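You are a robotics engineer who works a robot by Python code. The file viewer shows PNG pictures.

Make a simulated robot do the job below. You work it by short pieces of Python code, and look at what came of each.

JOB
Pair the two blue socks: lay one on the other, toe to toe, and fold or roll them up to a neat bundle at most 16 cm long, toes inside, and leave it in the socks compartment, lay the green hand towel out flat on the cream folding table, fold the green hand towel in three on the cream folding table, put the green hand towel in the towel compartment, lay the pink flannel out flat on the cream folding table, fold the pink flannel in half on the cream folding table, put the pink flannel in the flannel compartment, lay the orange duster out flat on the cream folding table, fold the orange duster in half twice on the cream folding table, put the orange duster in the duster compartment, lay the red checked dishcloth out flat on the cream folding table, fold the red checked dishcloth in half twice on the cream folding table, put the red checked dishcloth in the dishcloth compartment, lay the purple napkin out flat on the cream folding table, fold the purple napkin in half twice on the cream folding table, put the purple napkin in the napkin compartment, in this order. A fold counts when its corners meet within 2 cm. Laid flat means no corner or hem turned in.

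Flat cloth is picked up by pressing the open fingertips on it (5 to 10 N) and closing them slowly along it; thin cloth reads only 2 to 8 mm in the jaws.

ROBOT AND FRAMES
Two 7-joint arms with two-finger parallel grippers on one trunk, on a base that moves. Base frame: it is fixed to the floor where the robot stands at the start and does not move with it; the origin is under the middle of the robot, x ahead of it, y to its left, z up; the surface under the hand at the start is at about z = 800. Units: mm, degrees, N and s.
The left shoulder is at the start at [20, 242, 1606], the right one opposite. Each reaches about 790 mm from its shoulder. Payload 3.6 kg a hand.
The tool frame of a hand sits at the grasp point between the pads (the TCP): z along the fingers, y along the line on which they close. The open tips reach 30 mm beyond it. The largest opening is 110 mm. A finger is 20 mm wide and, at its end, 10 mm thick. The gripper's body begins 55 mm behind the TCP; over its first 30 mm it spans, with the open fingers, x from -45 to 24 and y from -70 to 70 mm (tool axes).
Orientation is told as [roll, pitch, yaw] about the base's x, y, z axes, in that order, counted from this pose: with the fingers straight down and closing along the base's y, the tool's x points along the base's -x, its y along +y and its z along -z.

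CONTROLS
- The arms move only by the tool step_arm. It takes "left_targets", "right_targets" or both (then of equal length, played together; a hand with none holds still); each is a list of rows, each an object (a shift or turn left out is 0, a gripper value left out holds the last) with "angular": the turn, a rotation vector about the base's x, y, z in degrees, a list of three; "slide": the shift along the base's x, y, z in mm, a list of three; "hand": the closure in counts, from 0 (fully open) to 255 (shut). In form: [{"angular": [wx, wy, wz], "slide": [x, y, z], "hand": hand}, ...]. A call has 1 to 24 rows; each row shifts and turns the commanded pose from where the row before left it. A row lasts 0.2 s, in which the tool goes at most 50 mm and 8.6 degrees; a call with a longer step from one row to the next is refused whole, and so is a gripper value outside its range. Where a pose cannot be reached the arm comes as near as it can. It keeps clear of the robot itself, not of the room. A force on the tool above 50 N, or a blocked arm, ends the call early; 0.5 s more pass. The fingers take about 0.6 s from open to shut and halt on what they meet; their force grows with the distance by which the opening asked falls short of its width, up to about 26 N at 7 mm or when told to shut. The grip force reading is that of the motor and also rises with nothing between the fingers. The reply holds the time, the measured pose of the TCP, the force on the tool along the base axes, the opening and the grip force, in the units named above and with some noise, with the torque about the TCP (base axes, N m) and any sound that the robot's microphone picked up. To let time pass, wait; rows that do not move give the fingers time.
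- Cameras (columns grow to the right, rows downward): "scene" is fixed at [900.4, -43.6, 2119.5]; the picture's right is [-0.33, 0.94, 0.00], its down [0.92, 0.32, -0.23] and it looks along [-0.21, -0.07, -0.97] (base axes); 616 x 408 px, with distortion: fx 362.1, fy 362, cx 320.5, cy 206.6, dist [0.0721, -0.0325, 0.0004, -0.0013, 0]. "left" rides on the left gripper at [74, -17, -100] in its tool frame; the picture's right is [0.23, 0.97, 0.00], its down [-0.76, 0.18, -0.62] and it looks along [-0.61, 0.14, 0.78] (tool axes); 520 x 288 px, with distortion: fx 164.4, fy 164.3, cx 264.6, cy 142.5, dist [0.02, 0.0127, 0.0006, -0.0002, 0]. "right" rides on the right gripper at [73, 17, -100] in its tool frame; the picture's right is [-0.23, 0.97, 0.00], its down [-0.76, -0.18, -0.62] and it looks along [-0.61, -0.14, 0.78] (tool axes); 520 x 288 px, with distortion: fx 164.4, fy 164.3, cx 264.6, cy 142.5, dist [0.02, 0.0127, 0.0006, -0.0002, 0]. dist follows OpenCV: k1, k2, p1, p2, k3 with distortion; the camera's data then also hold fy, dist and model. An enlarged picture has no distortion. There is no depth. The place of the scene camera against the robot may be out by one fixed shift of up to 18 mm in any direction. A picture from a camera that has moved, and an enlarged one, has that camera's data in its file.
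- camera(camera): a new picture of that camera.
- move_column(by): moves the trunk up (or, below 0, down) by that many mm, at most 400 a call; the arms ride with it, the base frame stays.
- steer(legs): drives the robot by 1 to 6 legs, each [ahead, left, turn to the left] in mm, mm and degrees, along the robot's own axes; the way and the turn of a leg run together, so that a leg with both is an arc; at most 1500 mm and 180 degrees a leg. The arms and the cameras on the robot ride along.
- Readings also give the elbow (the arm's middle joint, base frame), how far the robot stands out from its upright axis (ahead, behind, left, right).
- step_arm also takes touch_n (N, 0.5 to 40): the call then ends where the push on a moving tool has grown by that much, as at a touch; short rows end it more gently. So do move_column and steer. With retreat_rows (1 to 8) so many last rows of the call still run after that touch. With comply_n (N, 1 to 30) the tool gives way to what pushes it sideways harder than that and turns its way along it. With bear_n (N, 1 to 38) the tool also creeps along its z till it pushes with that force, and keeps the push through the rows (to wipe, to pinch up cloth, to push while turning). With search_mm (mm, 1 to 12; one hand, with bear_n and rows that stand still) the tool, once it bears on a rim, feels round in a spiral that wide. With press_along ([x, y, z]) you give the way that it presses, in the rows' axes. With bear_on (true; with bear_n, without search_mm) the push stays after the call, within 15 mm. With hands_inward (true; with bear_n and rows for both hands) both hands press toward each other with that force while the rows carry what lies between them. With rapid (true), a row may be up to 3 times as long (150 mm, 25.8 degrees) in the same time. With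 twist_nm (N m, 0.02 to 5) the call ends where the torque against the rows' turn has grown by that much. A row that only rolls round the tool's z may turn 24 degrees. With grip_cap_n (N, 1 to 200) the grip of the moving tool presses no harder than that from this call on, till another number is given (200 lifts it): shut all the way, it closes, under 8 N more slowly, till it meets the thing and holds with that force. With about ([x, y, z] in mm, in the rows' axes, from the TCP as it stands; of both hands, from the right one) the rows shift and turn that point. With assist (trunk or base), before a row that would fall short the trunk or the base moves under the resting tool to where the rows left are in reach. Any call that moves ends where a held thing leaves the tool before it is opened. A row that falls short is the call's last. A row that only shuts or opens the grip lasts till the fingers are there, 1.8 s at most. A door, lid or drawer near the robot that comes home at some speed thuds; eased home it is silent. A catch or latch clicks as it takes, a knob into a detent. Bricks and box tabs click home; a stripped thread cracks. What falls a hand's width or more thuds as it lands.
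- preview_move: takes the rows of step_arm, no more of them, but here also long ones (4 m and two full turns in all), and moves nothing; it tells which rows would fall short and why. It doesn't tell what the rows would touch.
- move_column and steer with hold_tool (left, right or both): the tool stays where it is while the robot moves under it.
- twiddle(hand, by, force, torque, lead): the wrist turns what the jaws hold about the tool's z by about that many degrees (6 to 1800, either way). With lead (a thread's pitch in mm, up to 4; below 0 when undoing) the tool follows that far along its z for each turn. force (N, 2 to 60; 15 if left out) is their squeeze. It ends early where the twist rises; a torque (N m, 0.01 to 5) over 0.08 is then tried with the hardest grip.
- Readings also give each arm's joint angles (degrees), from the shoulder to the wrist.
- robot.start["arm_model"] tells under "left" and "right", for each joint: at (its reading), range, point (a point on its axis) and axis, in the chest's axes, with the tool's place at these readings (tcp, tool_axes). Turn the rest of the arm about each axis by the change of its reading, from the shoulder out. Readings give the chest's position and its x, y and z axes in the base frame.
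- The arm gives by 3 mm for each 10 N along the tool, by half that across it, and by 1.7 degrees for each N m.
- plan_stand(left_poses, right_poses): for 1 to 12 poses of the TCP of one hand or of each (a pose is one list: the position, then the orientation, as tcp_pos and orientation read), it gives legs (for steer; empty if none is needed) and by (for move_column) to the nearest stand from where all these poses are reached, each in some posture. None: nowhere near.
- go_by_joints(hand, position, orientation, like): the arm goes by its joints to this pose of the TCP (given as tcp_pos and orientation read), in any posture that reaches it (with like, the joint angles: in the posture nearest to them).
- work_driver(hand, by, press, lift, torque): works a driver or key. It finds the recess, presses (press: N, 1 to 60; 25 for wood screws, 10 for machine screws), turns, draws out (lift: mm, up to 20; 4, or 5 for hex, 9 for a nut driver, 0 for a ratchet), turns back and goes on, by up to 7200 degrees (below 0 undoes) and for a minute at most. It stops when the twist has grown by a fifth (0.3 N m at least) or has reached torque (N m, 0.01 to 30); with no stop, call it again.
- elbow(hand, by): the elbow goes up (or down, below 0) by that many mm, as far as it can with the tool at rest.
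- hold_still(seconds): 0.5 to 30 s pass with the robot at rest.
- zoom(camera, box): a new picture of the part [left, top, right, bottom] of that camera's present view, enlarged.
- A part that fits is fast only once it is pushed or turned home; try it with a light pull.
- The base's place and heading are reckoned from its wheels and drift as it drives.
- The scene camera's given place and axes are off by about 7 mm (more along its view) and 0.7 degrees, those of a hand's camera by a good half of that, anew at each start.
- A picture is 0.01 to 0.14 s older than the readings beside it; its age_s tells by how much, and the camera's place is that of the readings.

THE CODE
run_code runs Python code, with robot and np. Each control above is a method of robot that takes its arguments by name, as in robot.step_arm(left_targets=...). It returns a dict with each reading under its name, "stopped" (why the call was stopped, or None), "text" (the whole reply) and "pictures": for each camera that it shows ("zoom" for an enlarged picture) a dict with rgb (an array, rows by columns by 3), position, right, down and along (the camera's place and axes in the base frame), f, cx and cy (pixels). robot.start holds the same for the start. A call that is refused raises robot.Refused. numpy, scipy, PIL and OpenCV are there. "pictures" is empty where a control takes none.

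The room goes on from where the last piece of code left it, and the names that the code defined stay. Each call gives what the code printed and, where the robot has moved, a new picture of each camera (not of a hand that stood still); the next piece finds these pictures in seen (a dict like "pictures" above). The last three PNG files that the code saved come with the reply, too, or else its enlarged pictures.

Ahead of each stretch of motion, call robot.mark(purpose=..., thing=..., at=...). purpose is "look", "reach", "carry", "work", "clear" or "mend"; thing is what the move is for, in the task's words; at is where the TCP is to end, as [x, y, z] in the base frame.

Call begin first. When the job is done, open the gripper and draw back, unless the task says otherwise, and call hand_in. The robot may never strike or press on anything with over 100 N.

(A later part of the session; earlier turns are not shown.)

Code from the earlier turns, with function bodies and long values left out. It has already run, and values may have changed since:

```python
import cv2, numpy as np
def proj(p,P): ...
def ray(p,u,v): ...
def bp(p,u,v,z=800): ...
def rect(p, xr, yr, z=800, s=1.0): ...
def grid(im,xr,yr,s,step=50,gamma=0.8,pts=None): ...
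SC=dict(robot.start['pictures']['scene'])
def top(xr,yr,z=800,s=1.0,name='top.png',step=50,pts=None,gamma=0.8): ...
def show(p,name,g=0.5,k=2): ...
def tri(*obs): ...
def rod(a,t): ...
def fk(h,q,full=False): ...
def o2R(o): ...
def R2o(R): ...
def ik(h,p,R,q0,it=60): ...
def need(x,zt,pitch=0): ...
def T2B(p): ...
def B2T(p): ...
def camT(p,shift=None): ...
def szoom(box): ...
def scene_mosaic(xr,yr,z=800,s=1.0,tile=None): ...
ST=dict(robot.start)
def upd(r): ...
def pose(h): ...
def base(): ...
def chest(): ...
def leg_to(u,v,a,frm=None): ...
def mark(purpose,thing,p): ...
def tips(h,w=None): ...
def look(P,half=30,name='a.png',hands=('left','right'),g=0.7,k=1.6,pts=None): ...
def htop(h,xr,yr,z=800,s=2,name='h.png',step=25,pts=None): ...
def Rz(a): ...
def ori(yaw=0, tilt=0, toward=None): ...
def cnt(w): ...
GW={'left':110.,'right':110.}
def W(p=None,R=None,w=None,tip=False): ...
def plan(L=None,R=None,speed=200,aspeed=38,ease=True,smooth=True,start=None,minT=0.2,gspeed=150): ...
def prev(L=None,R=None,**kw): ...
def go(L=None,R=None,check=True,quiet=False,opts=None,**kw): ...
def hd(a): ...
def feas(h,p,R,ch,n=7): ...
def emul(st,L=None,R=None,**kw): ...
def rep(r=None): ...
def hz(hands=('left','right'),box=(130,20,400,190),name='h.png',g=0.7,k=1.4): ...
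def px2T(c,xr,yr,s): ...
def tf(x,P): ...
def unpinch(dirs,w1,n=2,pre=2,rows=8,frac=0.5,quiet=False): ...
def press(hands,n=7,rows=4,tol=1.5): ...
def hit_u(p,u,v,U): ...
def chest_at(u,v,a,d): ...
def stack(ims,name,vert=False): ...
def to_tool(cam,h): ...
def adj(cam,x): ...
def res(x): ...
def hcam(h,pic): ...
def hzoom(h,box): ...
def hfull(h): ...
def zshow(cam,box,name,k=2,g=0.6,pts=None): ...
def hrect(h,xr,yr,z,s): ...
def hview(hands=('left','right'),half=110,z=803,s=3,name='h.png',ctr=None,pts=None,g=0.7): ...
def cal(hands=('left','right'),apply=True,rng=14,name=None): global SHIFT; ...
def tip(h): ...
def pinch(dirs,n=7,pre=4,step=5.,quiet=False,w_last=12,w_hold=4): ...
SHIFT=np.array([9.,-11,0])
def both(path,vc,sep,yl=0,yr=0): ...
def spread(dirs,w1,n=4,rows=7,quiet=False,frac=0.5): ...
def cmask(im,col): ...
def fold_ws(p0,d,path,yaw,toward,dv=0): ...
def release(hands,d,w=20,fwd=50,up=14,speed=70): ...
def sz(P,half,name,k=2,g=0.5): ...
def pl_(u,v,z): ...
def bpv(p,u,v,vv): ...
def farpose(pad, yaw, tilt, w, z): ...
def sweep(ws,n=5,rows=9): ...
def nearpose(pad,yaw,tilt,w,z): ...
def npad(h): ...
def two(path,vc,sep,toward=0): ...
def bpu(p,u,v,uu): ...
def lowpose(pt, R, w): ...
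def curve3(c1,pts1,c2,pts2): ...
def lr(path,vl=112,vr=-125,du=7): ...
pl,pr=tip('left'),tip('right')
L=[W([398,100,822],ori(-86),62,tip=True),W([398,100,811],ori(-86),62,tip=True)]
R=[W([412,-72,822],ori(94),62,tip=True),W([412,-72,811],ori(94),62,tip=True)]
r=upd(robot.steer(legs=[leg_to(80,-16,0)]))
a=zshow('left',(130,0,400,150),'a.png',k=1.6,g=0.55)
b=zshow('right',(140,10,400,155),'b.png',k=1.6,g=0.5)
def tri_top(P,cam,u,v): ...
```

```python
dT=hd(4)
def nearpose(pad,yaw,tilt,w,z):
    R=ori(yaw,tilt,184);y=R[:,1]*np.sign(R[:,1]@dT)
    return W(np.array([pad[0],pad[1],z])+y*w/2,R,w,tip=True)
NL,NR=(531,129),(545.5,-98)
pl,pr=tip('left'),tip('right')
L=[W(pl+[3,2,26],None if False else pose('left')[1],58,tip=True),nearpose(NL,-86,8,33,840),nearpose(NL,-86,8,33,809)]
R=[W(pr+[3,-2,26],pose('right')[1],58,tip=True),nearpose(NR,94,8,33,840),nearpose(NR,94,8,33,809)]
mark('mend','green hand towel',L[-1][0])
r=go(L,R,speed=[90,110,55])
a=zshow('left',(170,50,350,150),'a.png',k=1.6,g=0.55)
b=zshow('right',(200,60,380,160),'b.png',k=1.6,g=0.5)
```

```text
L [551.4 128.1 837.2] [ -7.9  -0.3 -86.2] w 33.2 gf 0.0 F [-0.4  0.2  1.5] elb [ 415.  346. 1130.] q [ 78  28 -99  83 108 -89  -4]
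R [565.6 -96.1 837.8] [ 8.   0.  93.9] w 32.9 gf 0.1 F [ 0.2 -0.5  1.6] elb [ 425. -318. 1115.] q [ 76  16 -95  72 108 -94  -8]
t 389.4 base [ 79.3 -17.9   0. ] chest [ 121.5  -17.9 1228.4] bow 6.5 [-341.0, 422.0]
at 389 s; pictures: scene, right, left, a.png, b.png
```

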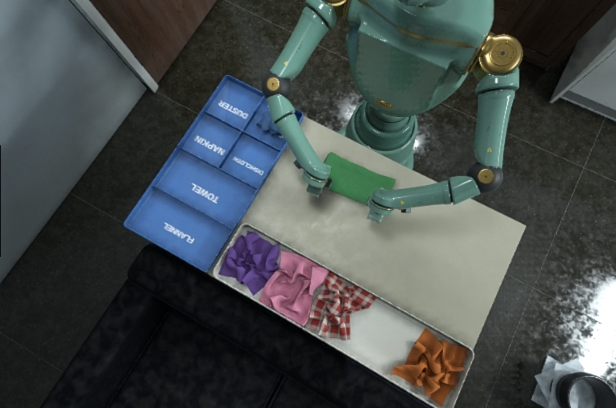

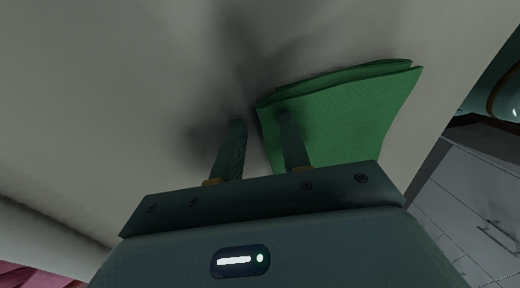

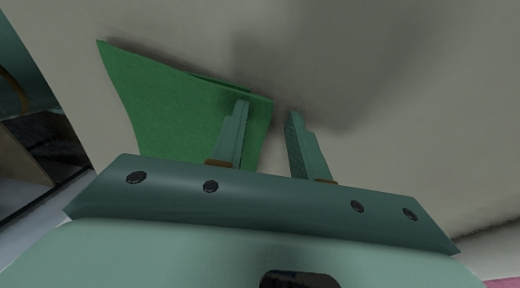

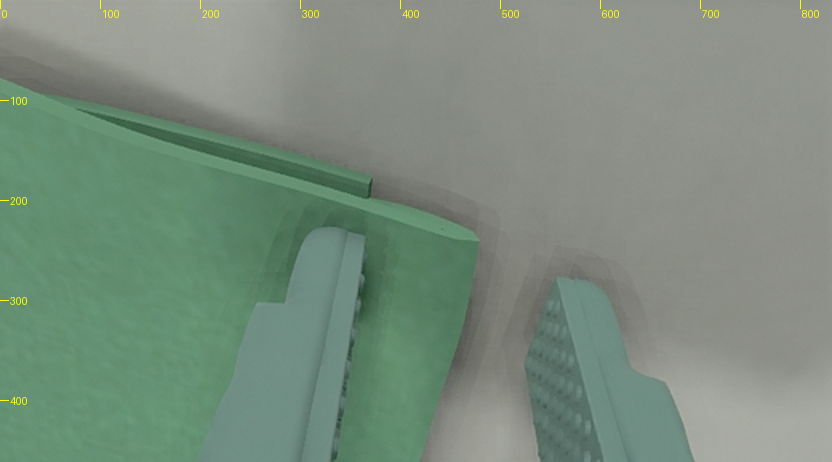

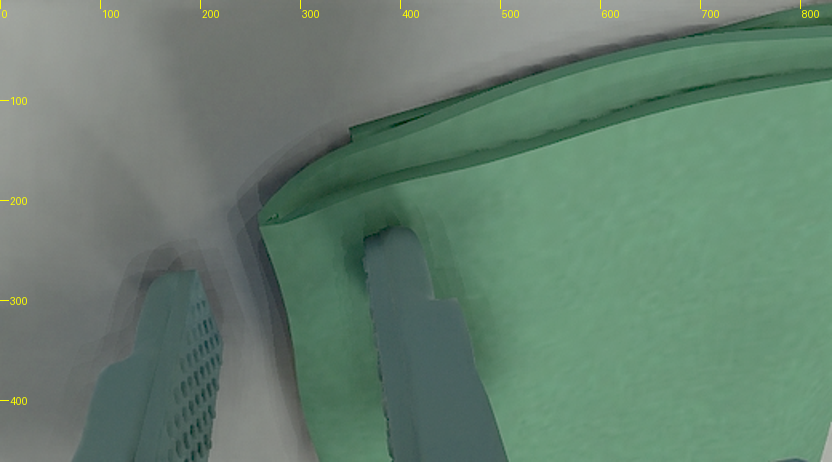

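```python
seq=[(9,30,809),(12,22,809),(15,16,809),(20,10,809.5),(25,5,810)]
L=[nearpose(NL,-86,t,w,z) for t,w,z in seq];R=[nearpose(NR,94,t,w,z) for t,w,z in seq]
L.append(W(L[-1][0],None,0));R.append(W(R[-1][0],None,0))
mark('reach','green hand towel',L[-1][0])
r=go(L,R,speed=20,gspeed=18,aspeed=14)
a=zshow('left',(200,60,330,140),'a.png',k=1.6,g=0.55)
b=zshow('right',(210,70,340,150),'b.png',k=1.6,g=0.5)
```

```text
L [546.7 130.  837.6] [-25.6   0.3 -86. ] w 4.6 gf 26.1 F [-0.7  1.8  7.1] elb [ 423.  310. 1122.] q [  77   21  -98   64  131 -104  -12]
R [559.4 -97.3 836.6] [24.8 -0.2 94.1] w 7.0 gf 4.6 F [0.6 1.  2.4] elb [ 428. -268. 1104.] q [  74    6  -94   49  129 -110  -15]
t 396.9 base [ 79.2 -17.9   0. ] chest [ 121.   -17.8 1228.3] bow 6.5 [-341.0, 422.0]
at 397 s; pictures: scene, right, left, a.png, b.png
```

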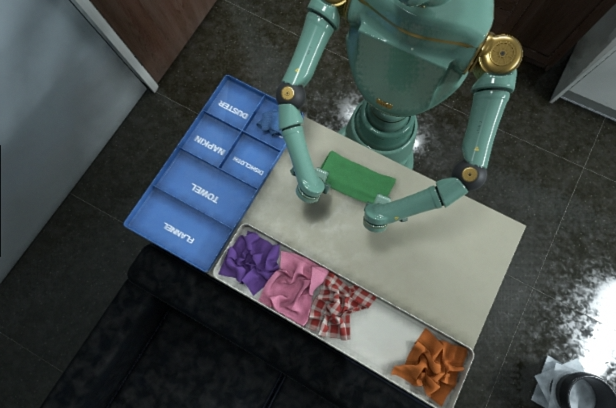

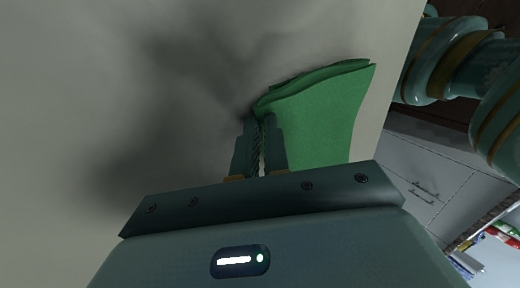

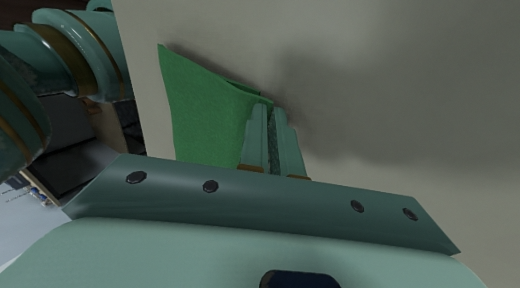

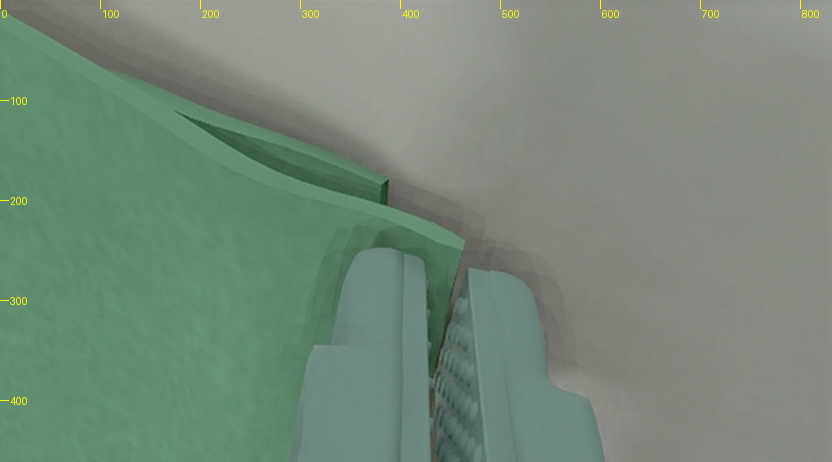

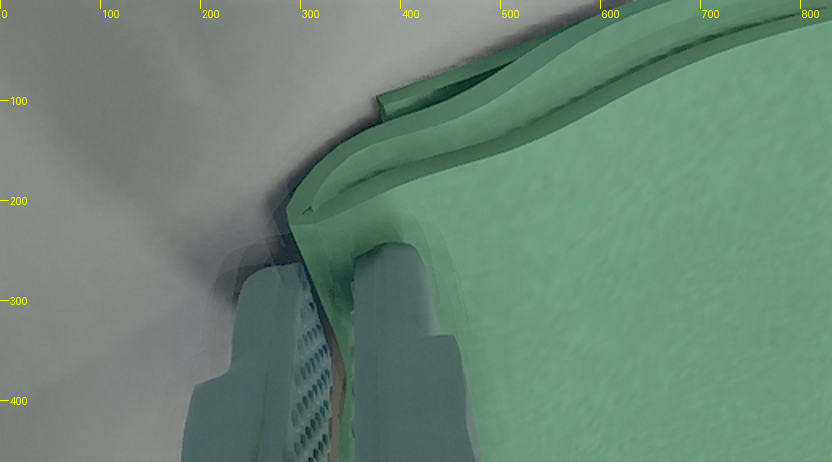

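```python
r=upd(robot.hold_still(seconds=0.5));rep(r)
a=zshow('left',(140,25,310,135),'a.png',k=2,g=0.55)
b=zshow('right',(230,40,400,140),'b.png',k=2,g=0.5)
top((380,620),(-180,180),815,3,'c.png',step=20)
```

```text
L [546.7 130.  837.6] [-25.6   0.3 -86. ] w 4.6 gf 25.6 F [-0.4  0.4  6.2] elb [ 423.  310. 1122.] q [  77   21  -98   64  131 -104  -12]
R [559.4 -97.3 836.6] [24.8 -0.2 94.1] w 7.0 gf 4.7 F [0.7 0.7 1.4] elb [ 428. -268. 1104.] q [  74    6  -94   49  129 -110  -15]
t 397.4 base [ 79.2 -17.9   0. ] chest [ 121.   -17.8 1228.3] bow 6.5 [-341.0, 422.0]
at 397 s; pictures: scene, a.png, b.png, c.png
```

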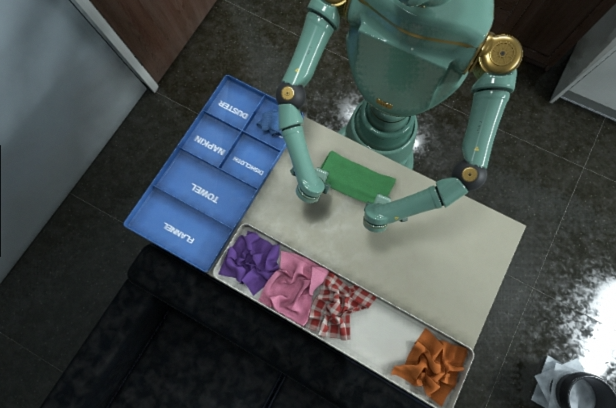

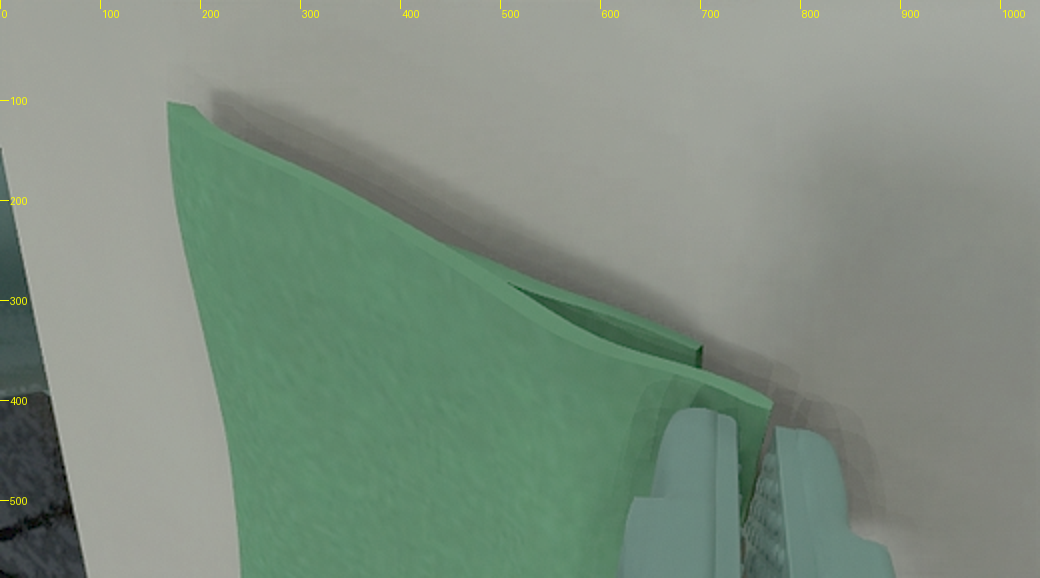

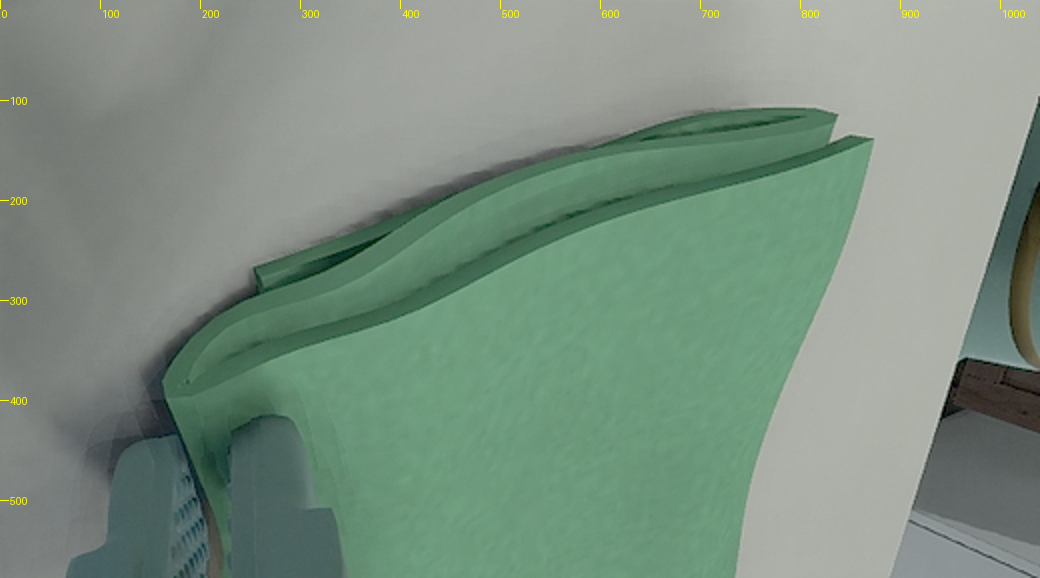

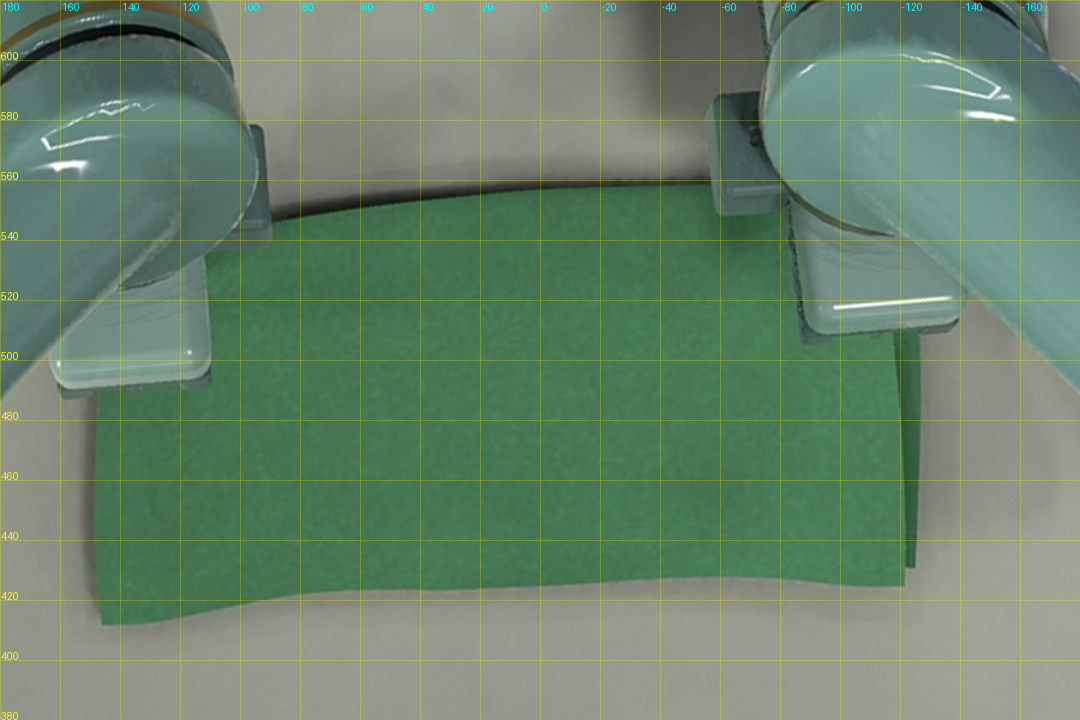

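```python
print('BL',bp(a,700,347,804.5),'noseL',bp(a,772,404,812),bp(a,772,404,816),bpv(a,772,404,143))
print('BR',bp(b,257,268,804.5),'noseR',bp(b,165,385,812),bp(b,165,385,816),bpv(b,165,385,-112))
print('AL',tri_top((412,146,815),a,168,102),'AR',tri_top((425,-121.5,815),b,873,140),'creaseR',tri_top((431,-125,815),b,837,116))
print(tips('left').round(1)[:,:2],tips('right').round(1)[:,:2])
```

```text
BL [517.9 146.5 804.5] noseL [534.1 146.8 812. ] [535.2 148.7 816. ] [532.  143.  803.8]
BR [ 534.1 -129.4  804.5] noseR [ 554.1 -120.   812. ] [ 555.2 -121.8  816. ] [ 549.  -112.   794.2]
AL (array([410. , 145.5, 808.4]), 0.9) AR (array([ 425.4, -122. ,  817.8]), 1.1) creaseR (array([ 429.8, -126.3,  813.6]), 1.2)
[[[532.4 119.1 811.5]
  [531.  139.1 811.6]]

 [[536.5 119.4 809.5]
  [535.2 139.4 809.6]]] [[[ 549.3  -87.9  807.9]
  [ 550.8 -107.9  807.9]]

 [[ 543.   -88.4  810.9]
  [ 544.4 -108.4  810.8]]]
at 397 s; pictures: none, as the robot has not moved
```

```python
mark('reach','green hand towel',pose('right')[0])
r=upd(robot.step_arm(right_targets=[{'hand':255,'slide':[0,0,0]}]*3));GW['right']=0;rep(r)
if ST['right_gripper_force']>20:
    pl,pr=tip('left'),tip('right')
    mark('mend','green hand towel',pose('left')[0]+[-5,0,20])
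    r=go([W(pl+[-5,0,20],pose('left')[1],tip=True)],[W(pr+[-5,0,20],pose('right')[1],tip=True)],speed=30)
a=zshow('left',(170,40,320,140),'a.png',k=1.6,g=0.55)
b=zshow('right',(210,50,370,150),'b.png',k=1.6,g=0.5)
```

```text
L [546.7 130.  837.6] [-25.6   0.3 -86. ] w 4.6 gf 26.4 F [-0.7  1.1  7.8] elb [ 423.  310. 1122.] q [  77   21  -98   64  131 -104  -12]
R [559.4 -97.3 836.6] [24.8 -0.2 94.1] w 7.0 gf 4.5 F [0.  1.2 1.9] elb [ 428. -268. 1104.] q [  74    6  -94   49  129 -110  -15]
t 398.1 base [ 79.2 -17.9   0. ] chest [ 121.   -17.8 1228.3] bow 6.5 [-341.0, 422.0]
at 398 s; pictures: scene, a.png, b.png
```

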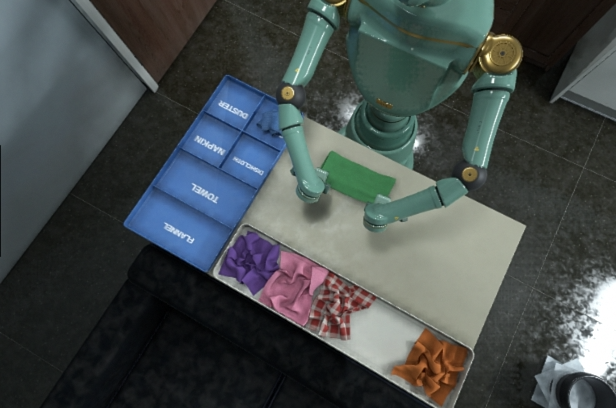

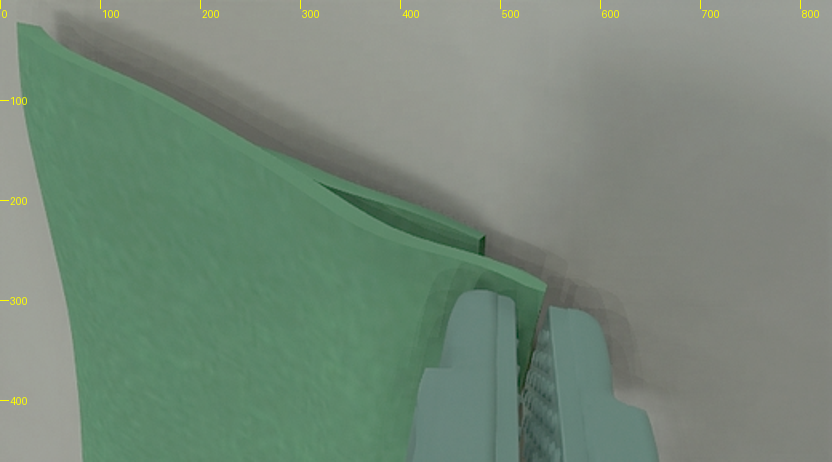

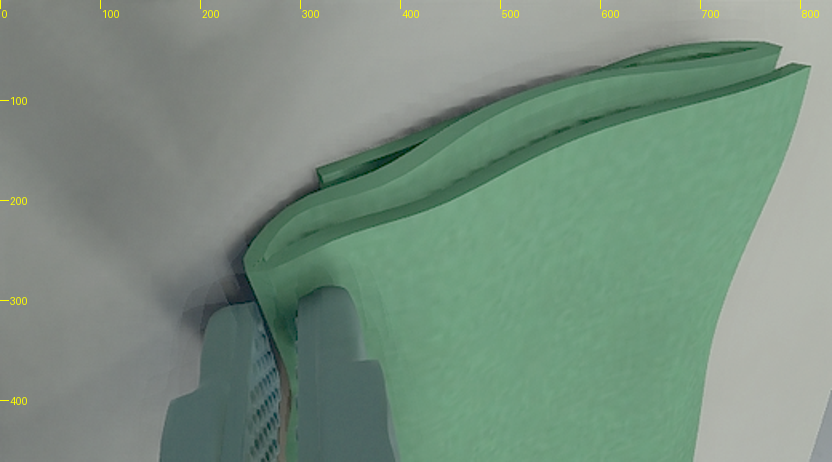

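```python
def farpose(pad,yaw,tilt,w,z):
    R=ori(yaw,tilt,184);y=R[:,1]*np.sign(R[:,1]@dT)
    return W(np.array([pad[0],pad[1],z])-y*w/2,R,w,tip=True)
FL,FR=np.array([536.5,129.]),np.array([551.,-99.])
GW['left']=4.6;GW['right']=7
seq=[(2.5,809,34),(2.5,805.8,34),(-3,806.5,34),(-9,818,34),(-20,836,34)]
L=[farpose(FL+dT[:2]*s,-86,25,w,z) for s,z,w in seq];R=[farpose(FR+dT[:2]*s,94,25,w,z) for s,z,w in seq]
mark('mend','green hand towel',L[-1][0])
r=go(L,R,speed=30,gspeed=60,smooth=False)
a=zshow('left',(170,40,330,140),'a.png',k=1.6,g=0.55)
b=zshow('right',(200,50,370,150),'b.png',k=1.6,g=0.5)
```

```text
L [512.  128.3 869.7] [-24.7   0.1 -86.1] w 33.4 gf 0.0 F [0.5 0.6 0.3] elb [ 418.  344. 1142.] q [  80   28  -99   81  131 -102   -2]
R [ 528.7 -102.   870.3] [25.2  0.1 94.1] w 33.0 gf 0.0 F [-1.1 -0.1 -0.7] elb [ 431. -310. 1126.] q [  78   14  -95   68  132 -111   -4]
t 400.7 base [ 79.3 -17.9   0. ] chest [ 121.7  -17.7 1228.3] bow 6.5 [-341.0, 422.0]
at 401 s; pictures: scene, right, left, a.png, b.png
```

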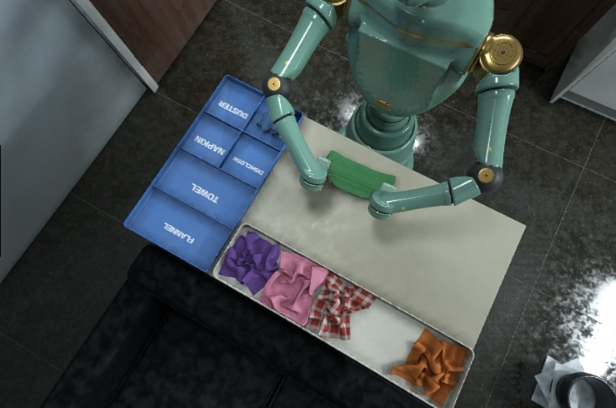

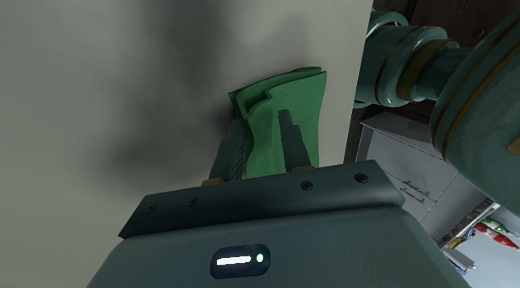

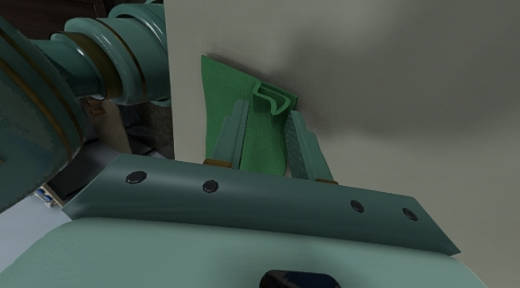

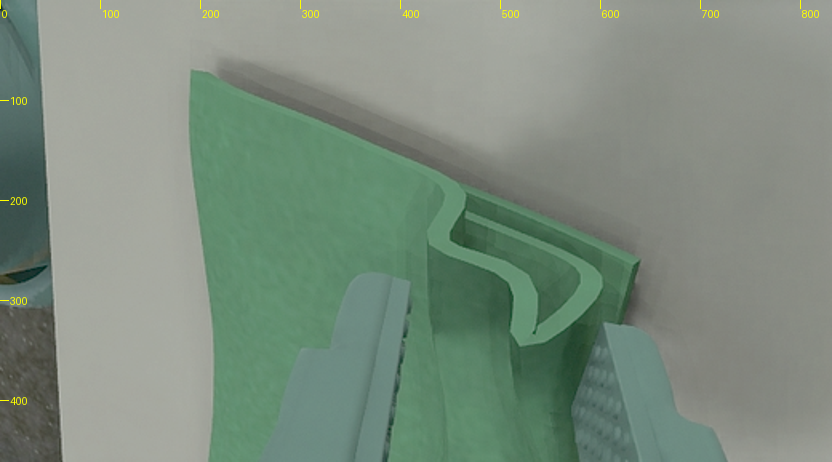

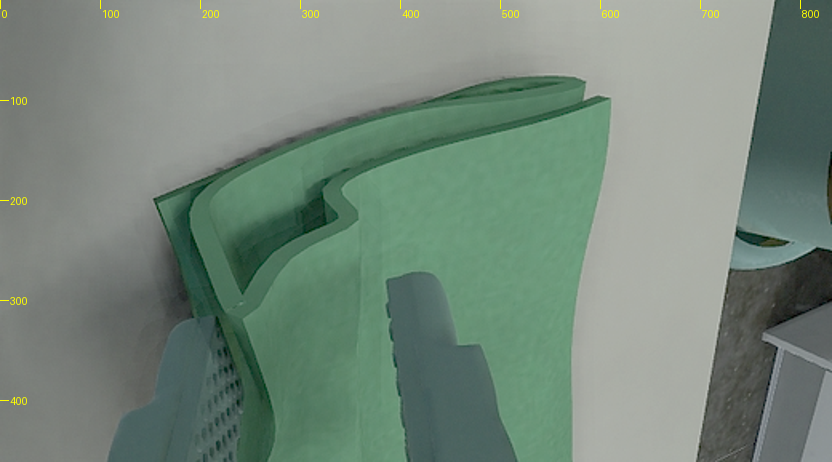

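```python
for vv in(143,147):
    print('L',vv,[bpv(a,*p,vv)[[0,2]].round().tolist() for p in[(522,342),(525,285),(438,238),(455,195),(592,280),(637,260)]])
for vv in(-116,-121):
    print('R',vv,[bpv(b,*p,vv)[[0,2]].round().tolist() for p in[(238,312),(278,252),(352,215),(332,187),(202,205),(156,200)]])
print(bp(a,637,260,804),bp(b,156,200,804))
print(tips('left')[:,0].round(1),tips('right')[:,0].round(1))
```

```text
L 143 [[508.0, 859.0], [501.0, 840.0], [482.0, 838.0], [474.0, 816.0], [509.0, 825.0], [513.0, 804.0]]
L 147 [[510.0, 867.0], [503.0, 849.0], [485.0, 847.0], [478.0, 826.0], [511.0, 834.0], [515.0, 816.0]]
R -116 [[530.0, 846.0], [514.0, 827.0], [494.0, 821.0], [489.0, 801.0], [518.0, 785.0], [526.0, 770.0]]
R -121 [[532.0, 856.0], [518.0, 838.0], [499.0, 833.0], [495.0, 815.0], [521.0, 800.0], [529.0, 786.0]]
[513.3 142.9 804. ] [ 531.6 -126.6  804. ]
[[485.  116.5 849.4]
 [515.3 118.5 835.4]] [[530.1 -91.9 836.1]
 [500.3 -94.  850.2]]
at 401 s; pictures: none, as the robot has not moved
```

```python
L=[farpose((513,128.5),-86,25,30,832),farpose((510,128.5),-86,25,5,833)];R=[farpose((529,-102),94,25,30,830),farpose((528,-102),94,25,5,830)]
L[1]=W(L[1][0],L[1][1],0);R[1]=W(R[1][0],R[1][1],0)
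L[0]=W(L[0][0],L[0][1],29);R[0]=W(R[0][0],R[0][1],29)
mark('reach','green hand towel',L[-1][0])
r=go(L+[W()],R+[W()],speed=30,gspeed=50,ease=False)
r=upd(robot.hold_still(seconds=0.5));rep(r)
a=zshow('left',(170,40,330,140),'a.png',k=1.6,g=0.55)
b=zshow('right',(200,50,370,150),'b.png',k=1.6,g=0.5)
```

```text
L [522.  130.6 859.8] [-25.1  -0.1 -86. ] w 2.7 gf 21.0 F [ 0.2  0.3 -0.8] elb [ 418.  334. 1134.] q [  79   26  -99   76  131 -103   -5]
R [538.8 -99.6 858.7] [25.1  0.3 94. ] w 4.6 gf 19.7 F [ 1.  -0.8  0.5] elb [ 431. -298. 1119.] q [  76   12  -94   63  130 -111   -7]
t 402.1 base [ 79.3 -17.9   0. ] chest [ 121.7  -17.8 1228.3] bow 6.5 [-341.0, 422.0]
L [522.  130.7 859.9] [-25.   -0.2 -86. ] w 2.7 gf 21.4 F [-0.8 -0.2 -0.1] elb [ 419.  339. 1133.] q [  79   26  -99   76  131 -103   -5]
R [538.8 -99.8 858.5] [25.1  0.3 94. ] w 4.6 gf 19.2 F [-0.2 -0.5  0. ] elb [ 431. -298. 1119.] q [  76   12  -94   63  130 -111   -7]
t 402.6 base [ 79.3 -17.9   0. ] chest [ 121.6  -17.8 1228.3] bow 6.5 [-341.0, 422.0]
at 403 s; pictures: scene, right, left, a.png, b.png
```

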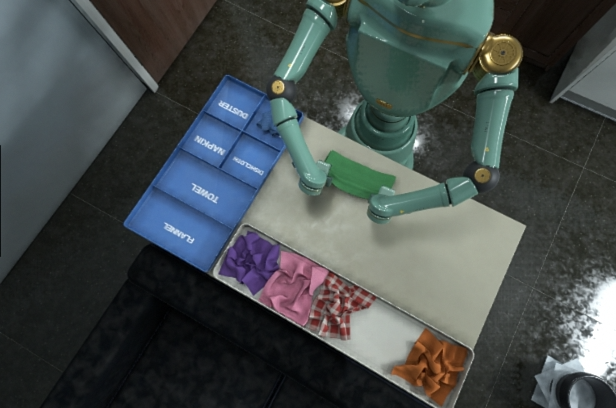

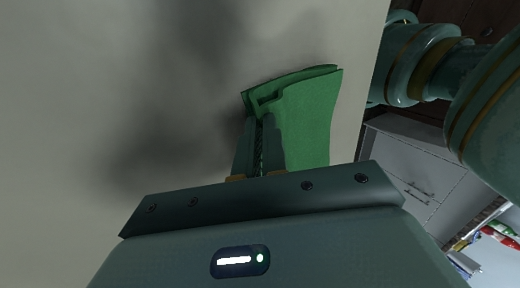

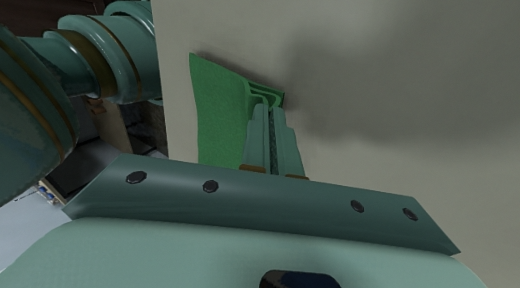

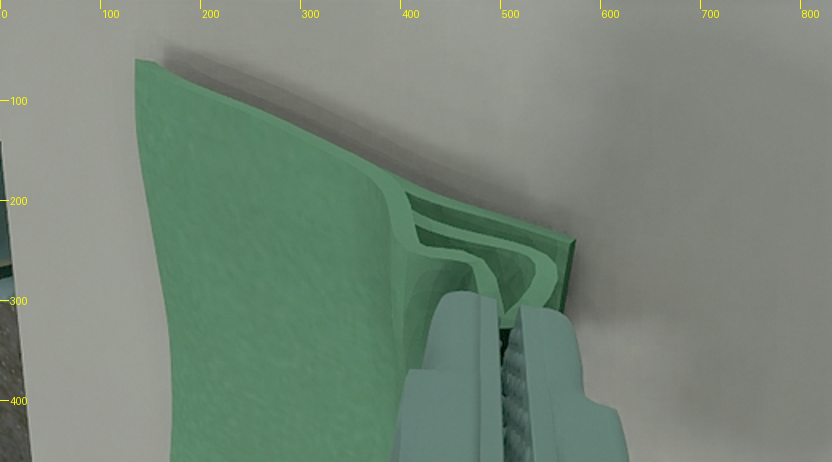

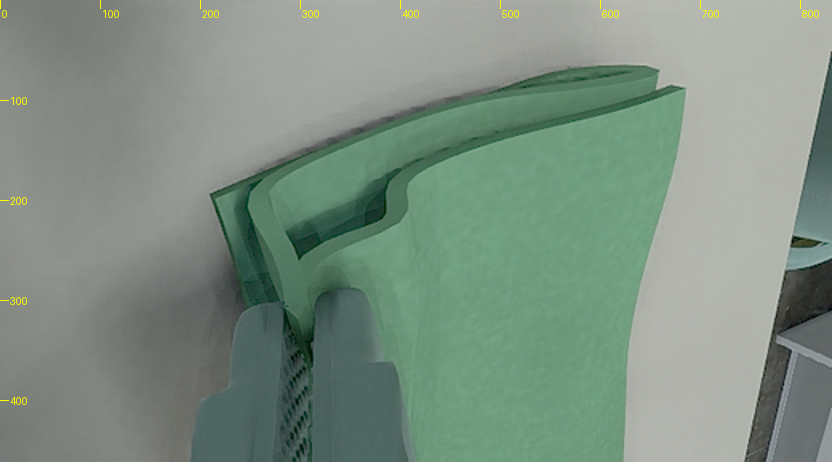

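```python
L=[W([495,129,868],ori(-87,18,183),tip=True),W([455,128,908],ori(-88,8,183),tip=True),W([405,127,928],ori(-90),tip=True)]
R=[W([512,-101,868],ori(93,18,183),tip=True),W([470,-102,908],ori(92,8,183),tip=True),W([418,-103,928],ori(90),tip=True)]
mark('mend','green hand towel',(320,126,940))
r=go(L,R,speed=110,quiet=True)
r=upd(robot.steer(legs=[leg_to(0,-18,0)],hold_tool='both'));rep(r)
L=[W([360,126,917],ori(-90),tip=True),W([323,126,910],ori(-90),tip=True)]
R=[W([365,-104,917],ori(90),tip=True),W([318,-104,910],ori(90),tip=True)]
r=go(L,R,speed=80)
a=zshow('left',(215,30,400,135),'a.png',k=1.6,g=0.55)
b=zshow('right',(140,40,320,145),'b.png',k=1.6,g=0.5)
hview(half=110,s=3,ctr={'left':(410,110),'right':(410,-100)},name='h.png',z=804)
```

```text
STOPPED: stopped in row 7 (left hand): the held thing left the tool; the commanded pose is now the measured one
L [462.4 126.5 937. ] [ -8.   -0.1 -87.9] w 0.0 gf 8.8 F [0.5 1.  0.2] elb [ 397.  396. 1188.] q [  89   39 -101  115  115  -95   17]
R [ 476.3 -101.3  936.6] [ 8.2  0.  91.9] w 4.6 gf 19.0 F [ 1.2  0.7 -1. ] elb [ 428. -376. 1168.] q [  86   27  -96  106  117 -101   19]
t 404.4 base [ 79.4 -17.9   0. ] chest [ 123.1  -16.6 1228.8] bow 6.6 [-342.0, 421.0]
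L [459.1 127.8 936.7] [ -7.9  -0.1 -87.8] w 0.0 gf 9.4 F [-0.6 -0.3 -0.4] elb [ 333.  371. 1188.] q [ 89  33 -98  96 120 -98   5]
R [ 473.3 -101.9  938.2] [ 8.   0.1 92.1] w 4.6 gf 19.5 F [-0.3  0.5  0.5] elb [ 358. -348. 1170.] q [  86   22  -93   86  120 -104    6]
t 406.9 base [ -0.3 -15.6   0.2] chest [  40.9  -16.5 1228.4] bow 6.4 [-342.0, 421.0]
L [322.2 125.4 940.7] [ -0.1  -0.1 -90.2] w 0.0 gf 9.4 F [ 0.1 -0.6  0.3] elb [ 310.  407. 1189.] q [  90   41 -104  133  102  -95   32]
R [ 318.2 -103.5  938.8] [ 0.1 -0.1 89.8] w 4.4 gf 19.3 F [-0.5  0.3 -0.4] elb [ 342. -391. 1175.] q [  87   30 -102  128  104  -99   41]
t 409.6 base [ -0.1 -15.5   0.2] chest [  41.8  -18.3 1228.5] bow 6.5 [-342.0, 421.0]
at 410 s; pictures: scene, right, left, a.png, b.png, h.png
```

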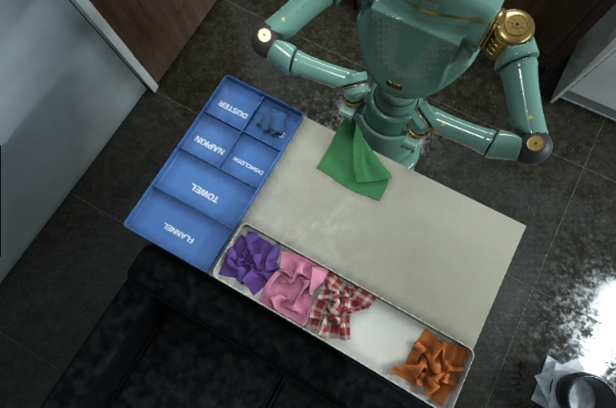

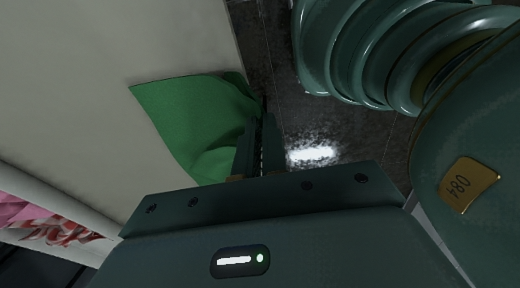

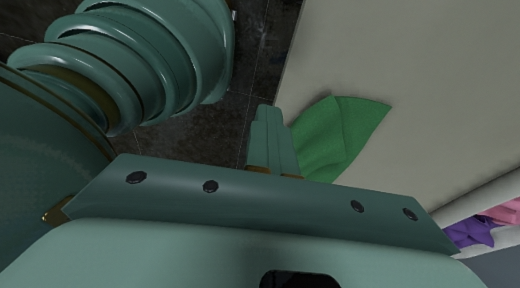

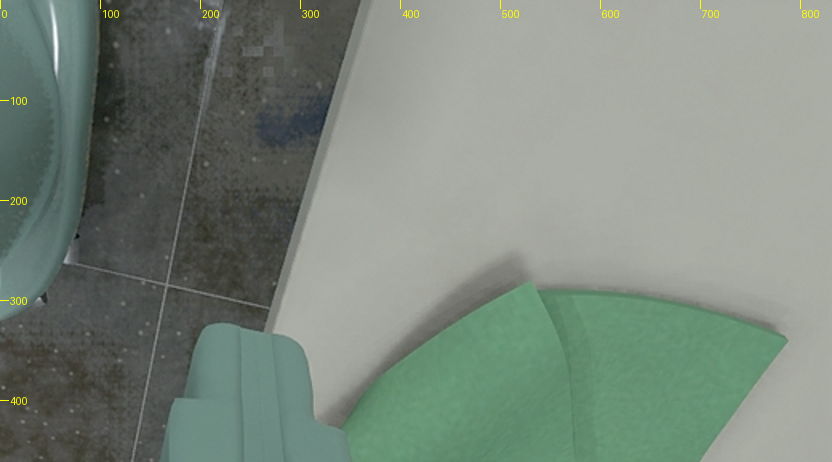

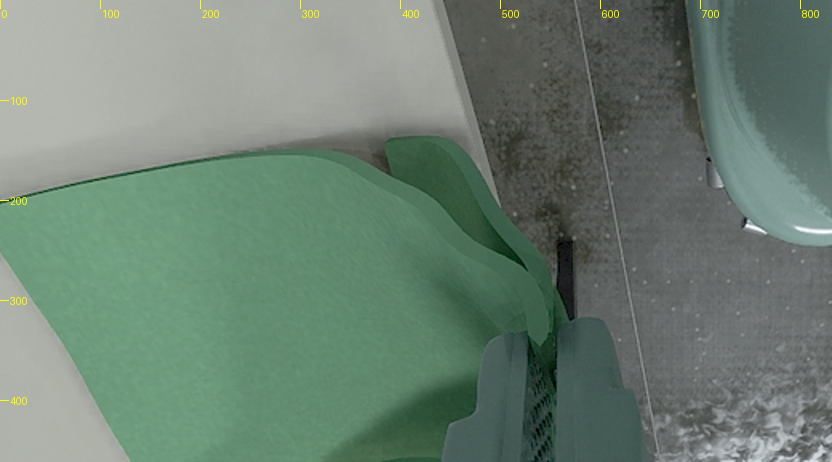

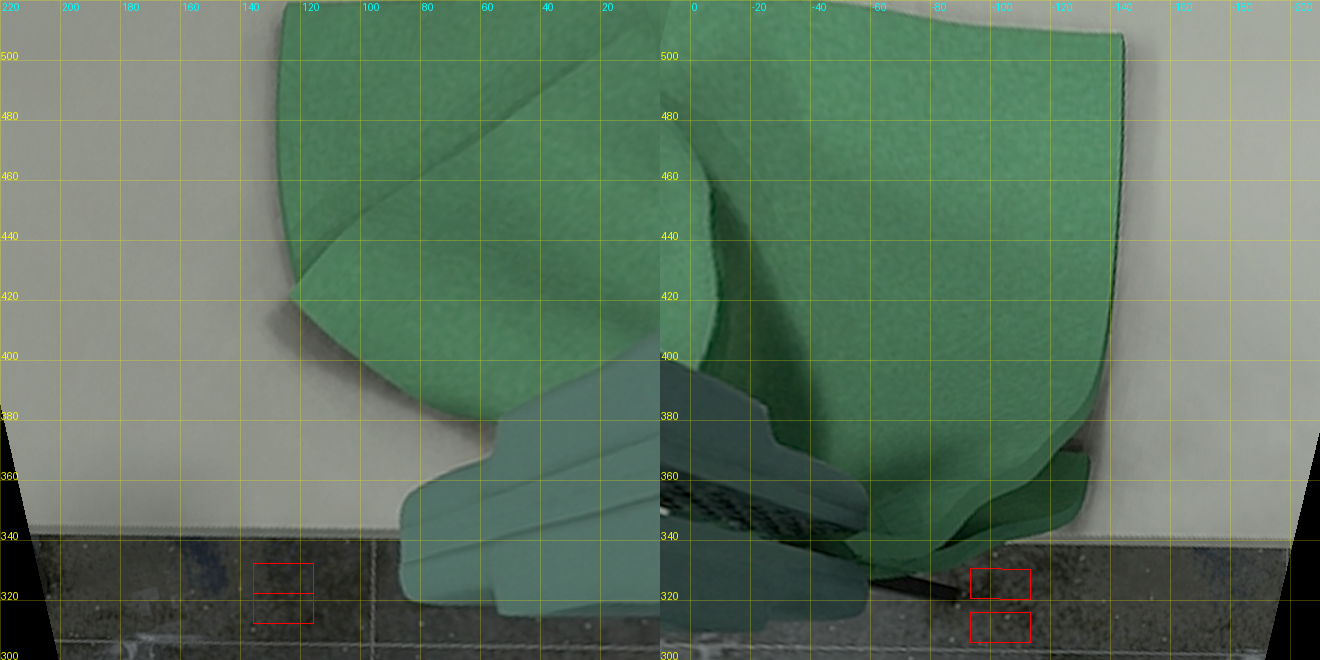

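```python
_go=go
class Halt(Exception): pass
def go(*a,**k):
    r=_go(*a,**k)
    if r['stopped'] and not k.get('opts',{}).get('touch_n'): raise Halt(r['stopped'])
    return r
top((260,640),(-220,220),805,2.4,'c.png',step=20)
c=sz(np.array([440,0,830.]),40,'a.png',k=1.8,g=0.55)
```

```text
at 410 s; pictures: c.png, a.png
```

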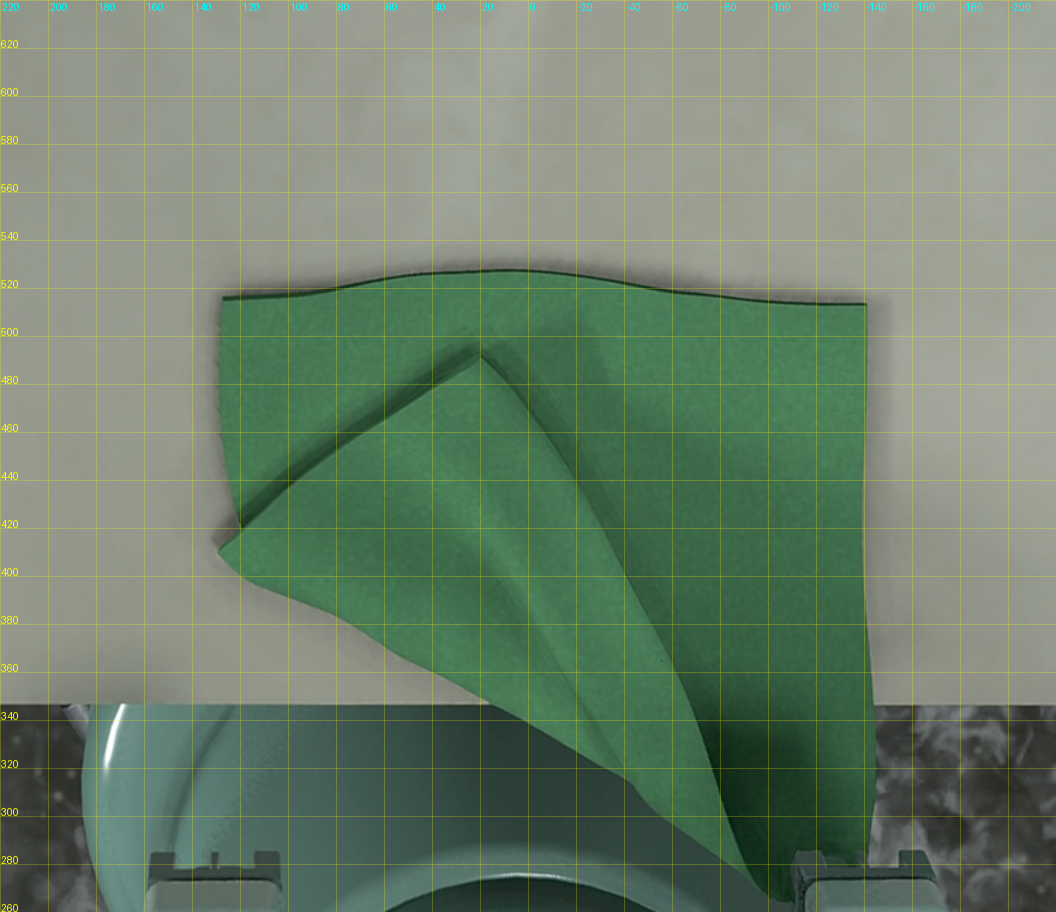

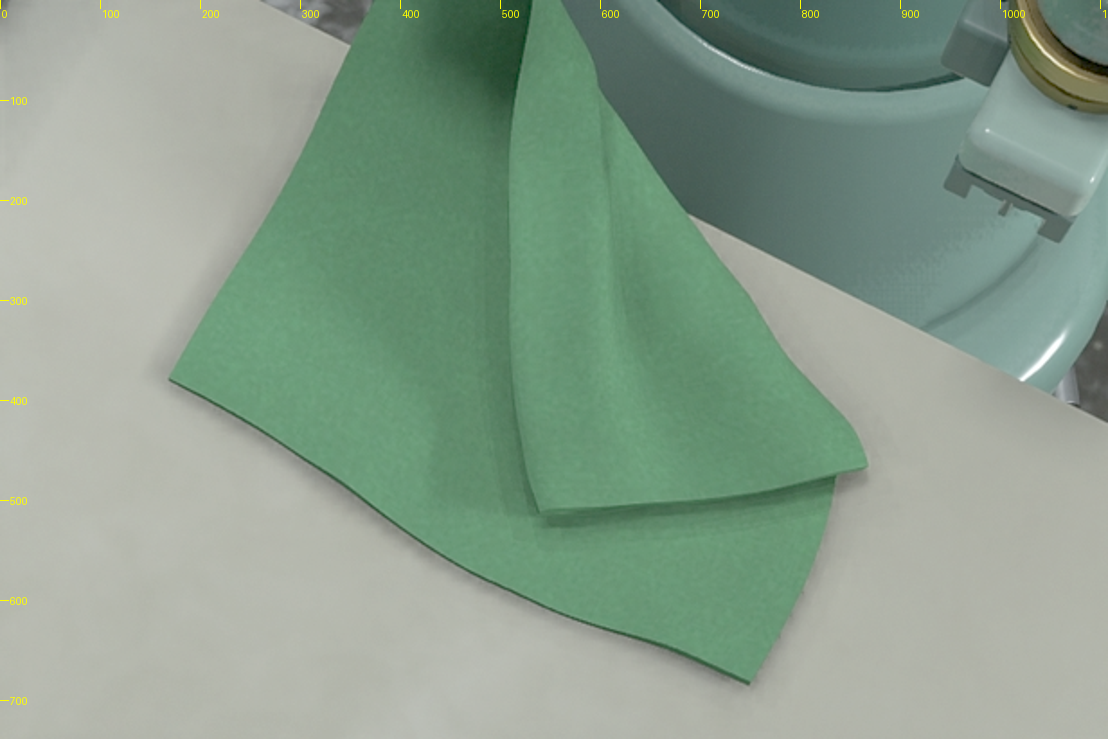

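```python
RG=ori(-142,14,128)
L=[W([400,95,905],ori(-112,5,128),30,tip=True),W([488,8,868],RG,40,tip=True)]
print(prev(L,None))
mark('mend','green hand towel',L[-1][0])
r=go(L,None,speed=150)
a=zshow('left',(160,30,380,150),'a.png',k=1.8,g=0.55)
c=sz(np.array([470,20,820.]),22,'c.png',k=1.8,g=0.55)
```

```text
(9, 'every row is in reach')
L [493.8   3.2 896. ] [ -14.1   -0.2 -142.2] w 40.1 gf 0.0 F [ 1.   0.4 -0.4] elb [ 362.  198. 1145.] q [  82    1  -96   60  119 -112  -45]
R [ 318.4 -103.6  938.8] [ 0.1 -0.1 89.8] w 4.4 gf 19.2 F [ 0.4  0.4 -0.7] elb [ 342. -391. 1175.] q [  87   30 -102  128  104  -99   41]
t 412.2 base [ -0.1 -15.5   0.2] chest [  41.8  -18.4 1228.5] bow 6.5 [-342.0, 421.0]
at 412 s; pictures: scene, left, a.png, c.png
```

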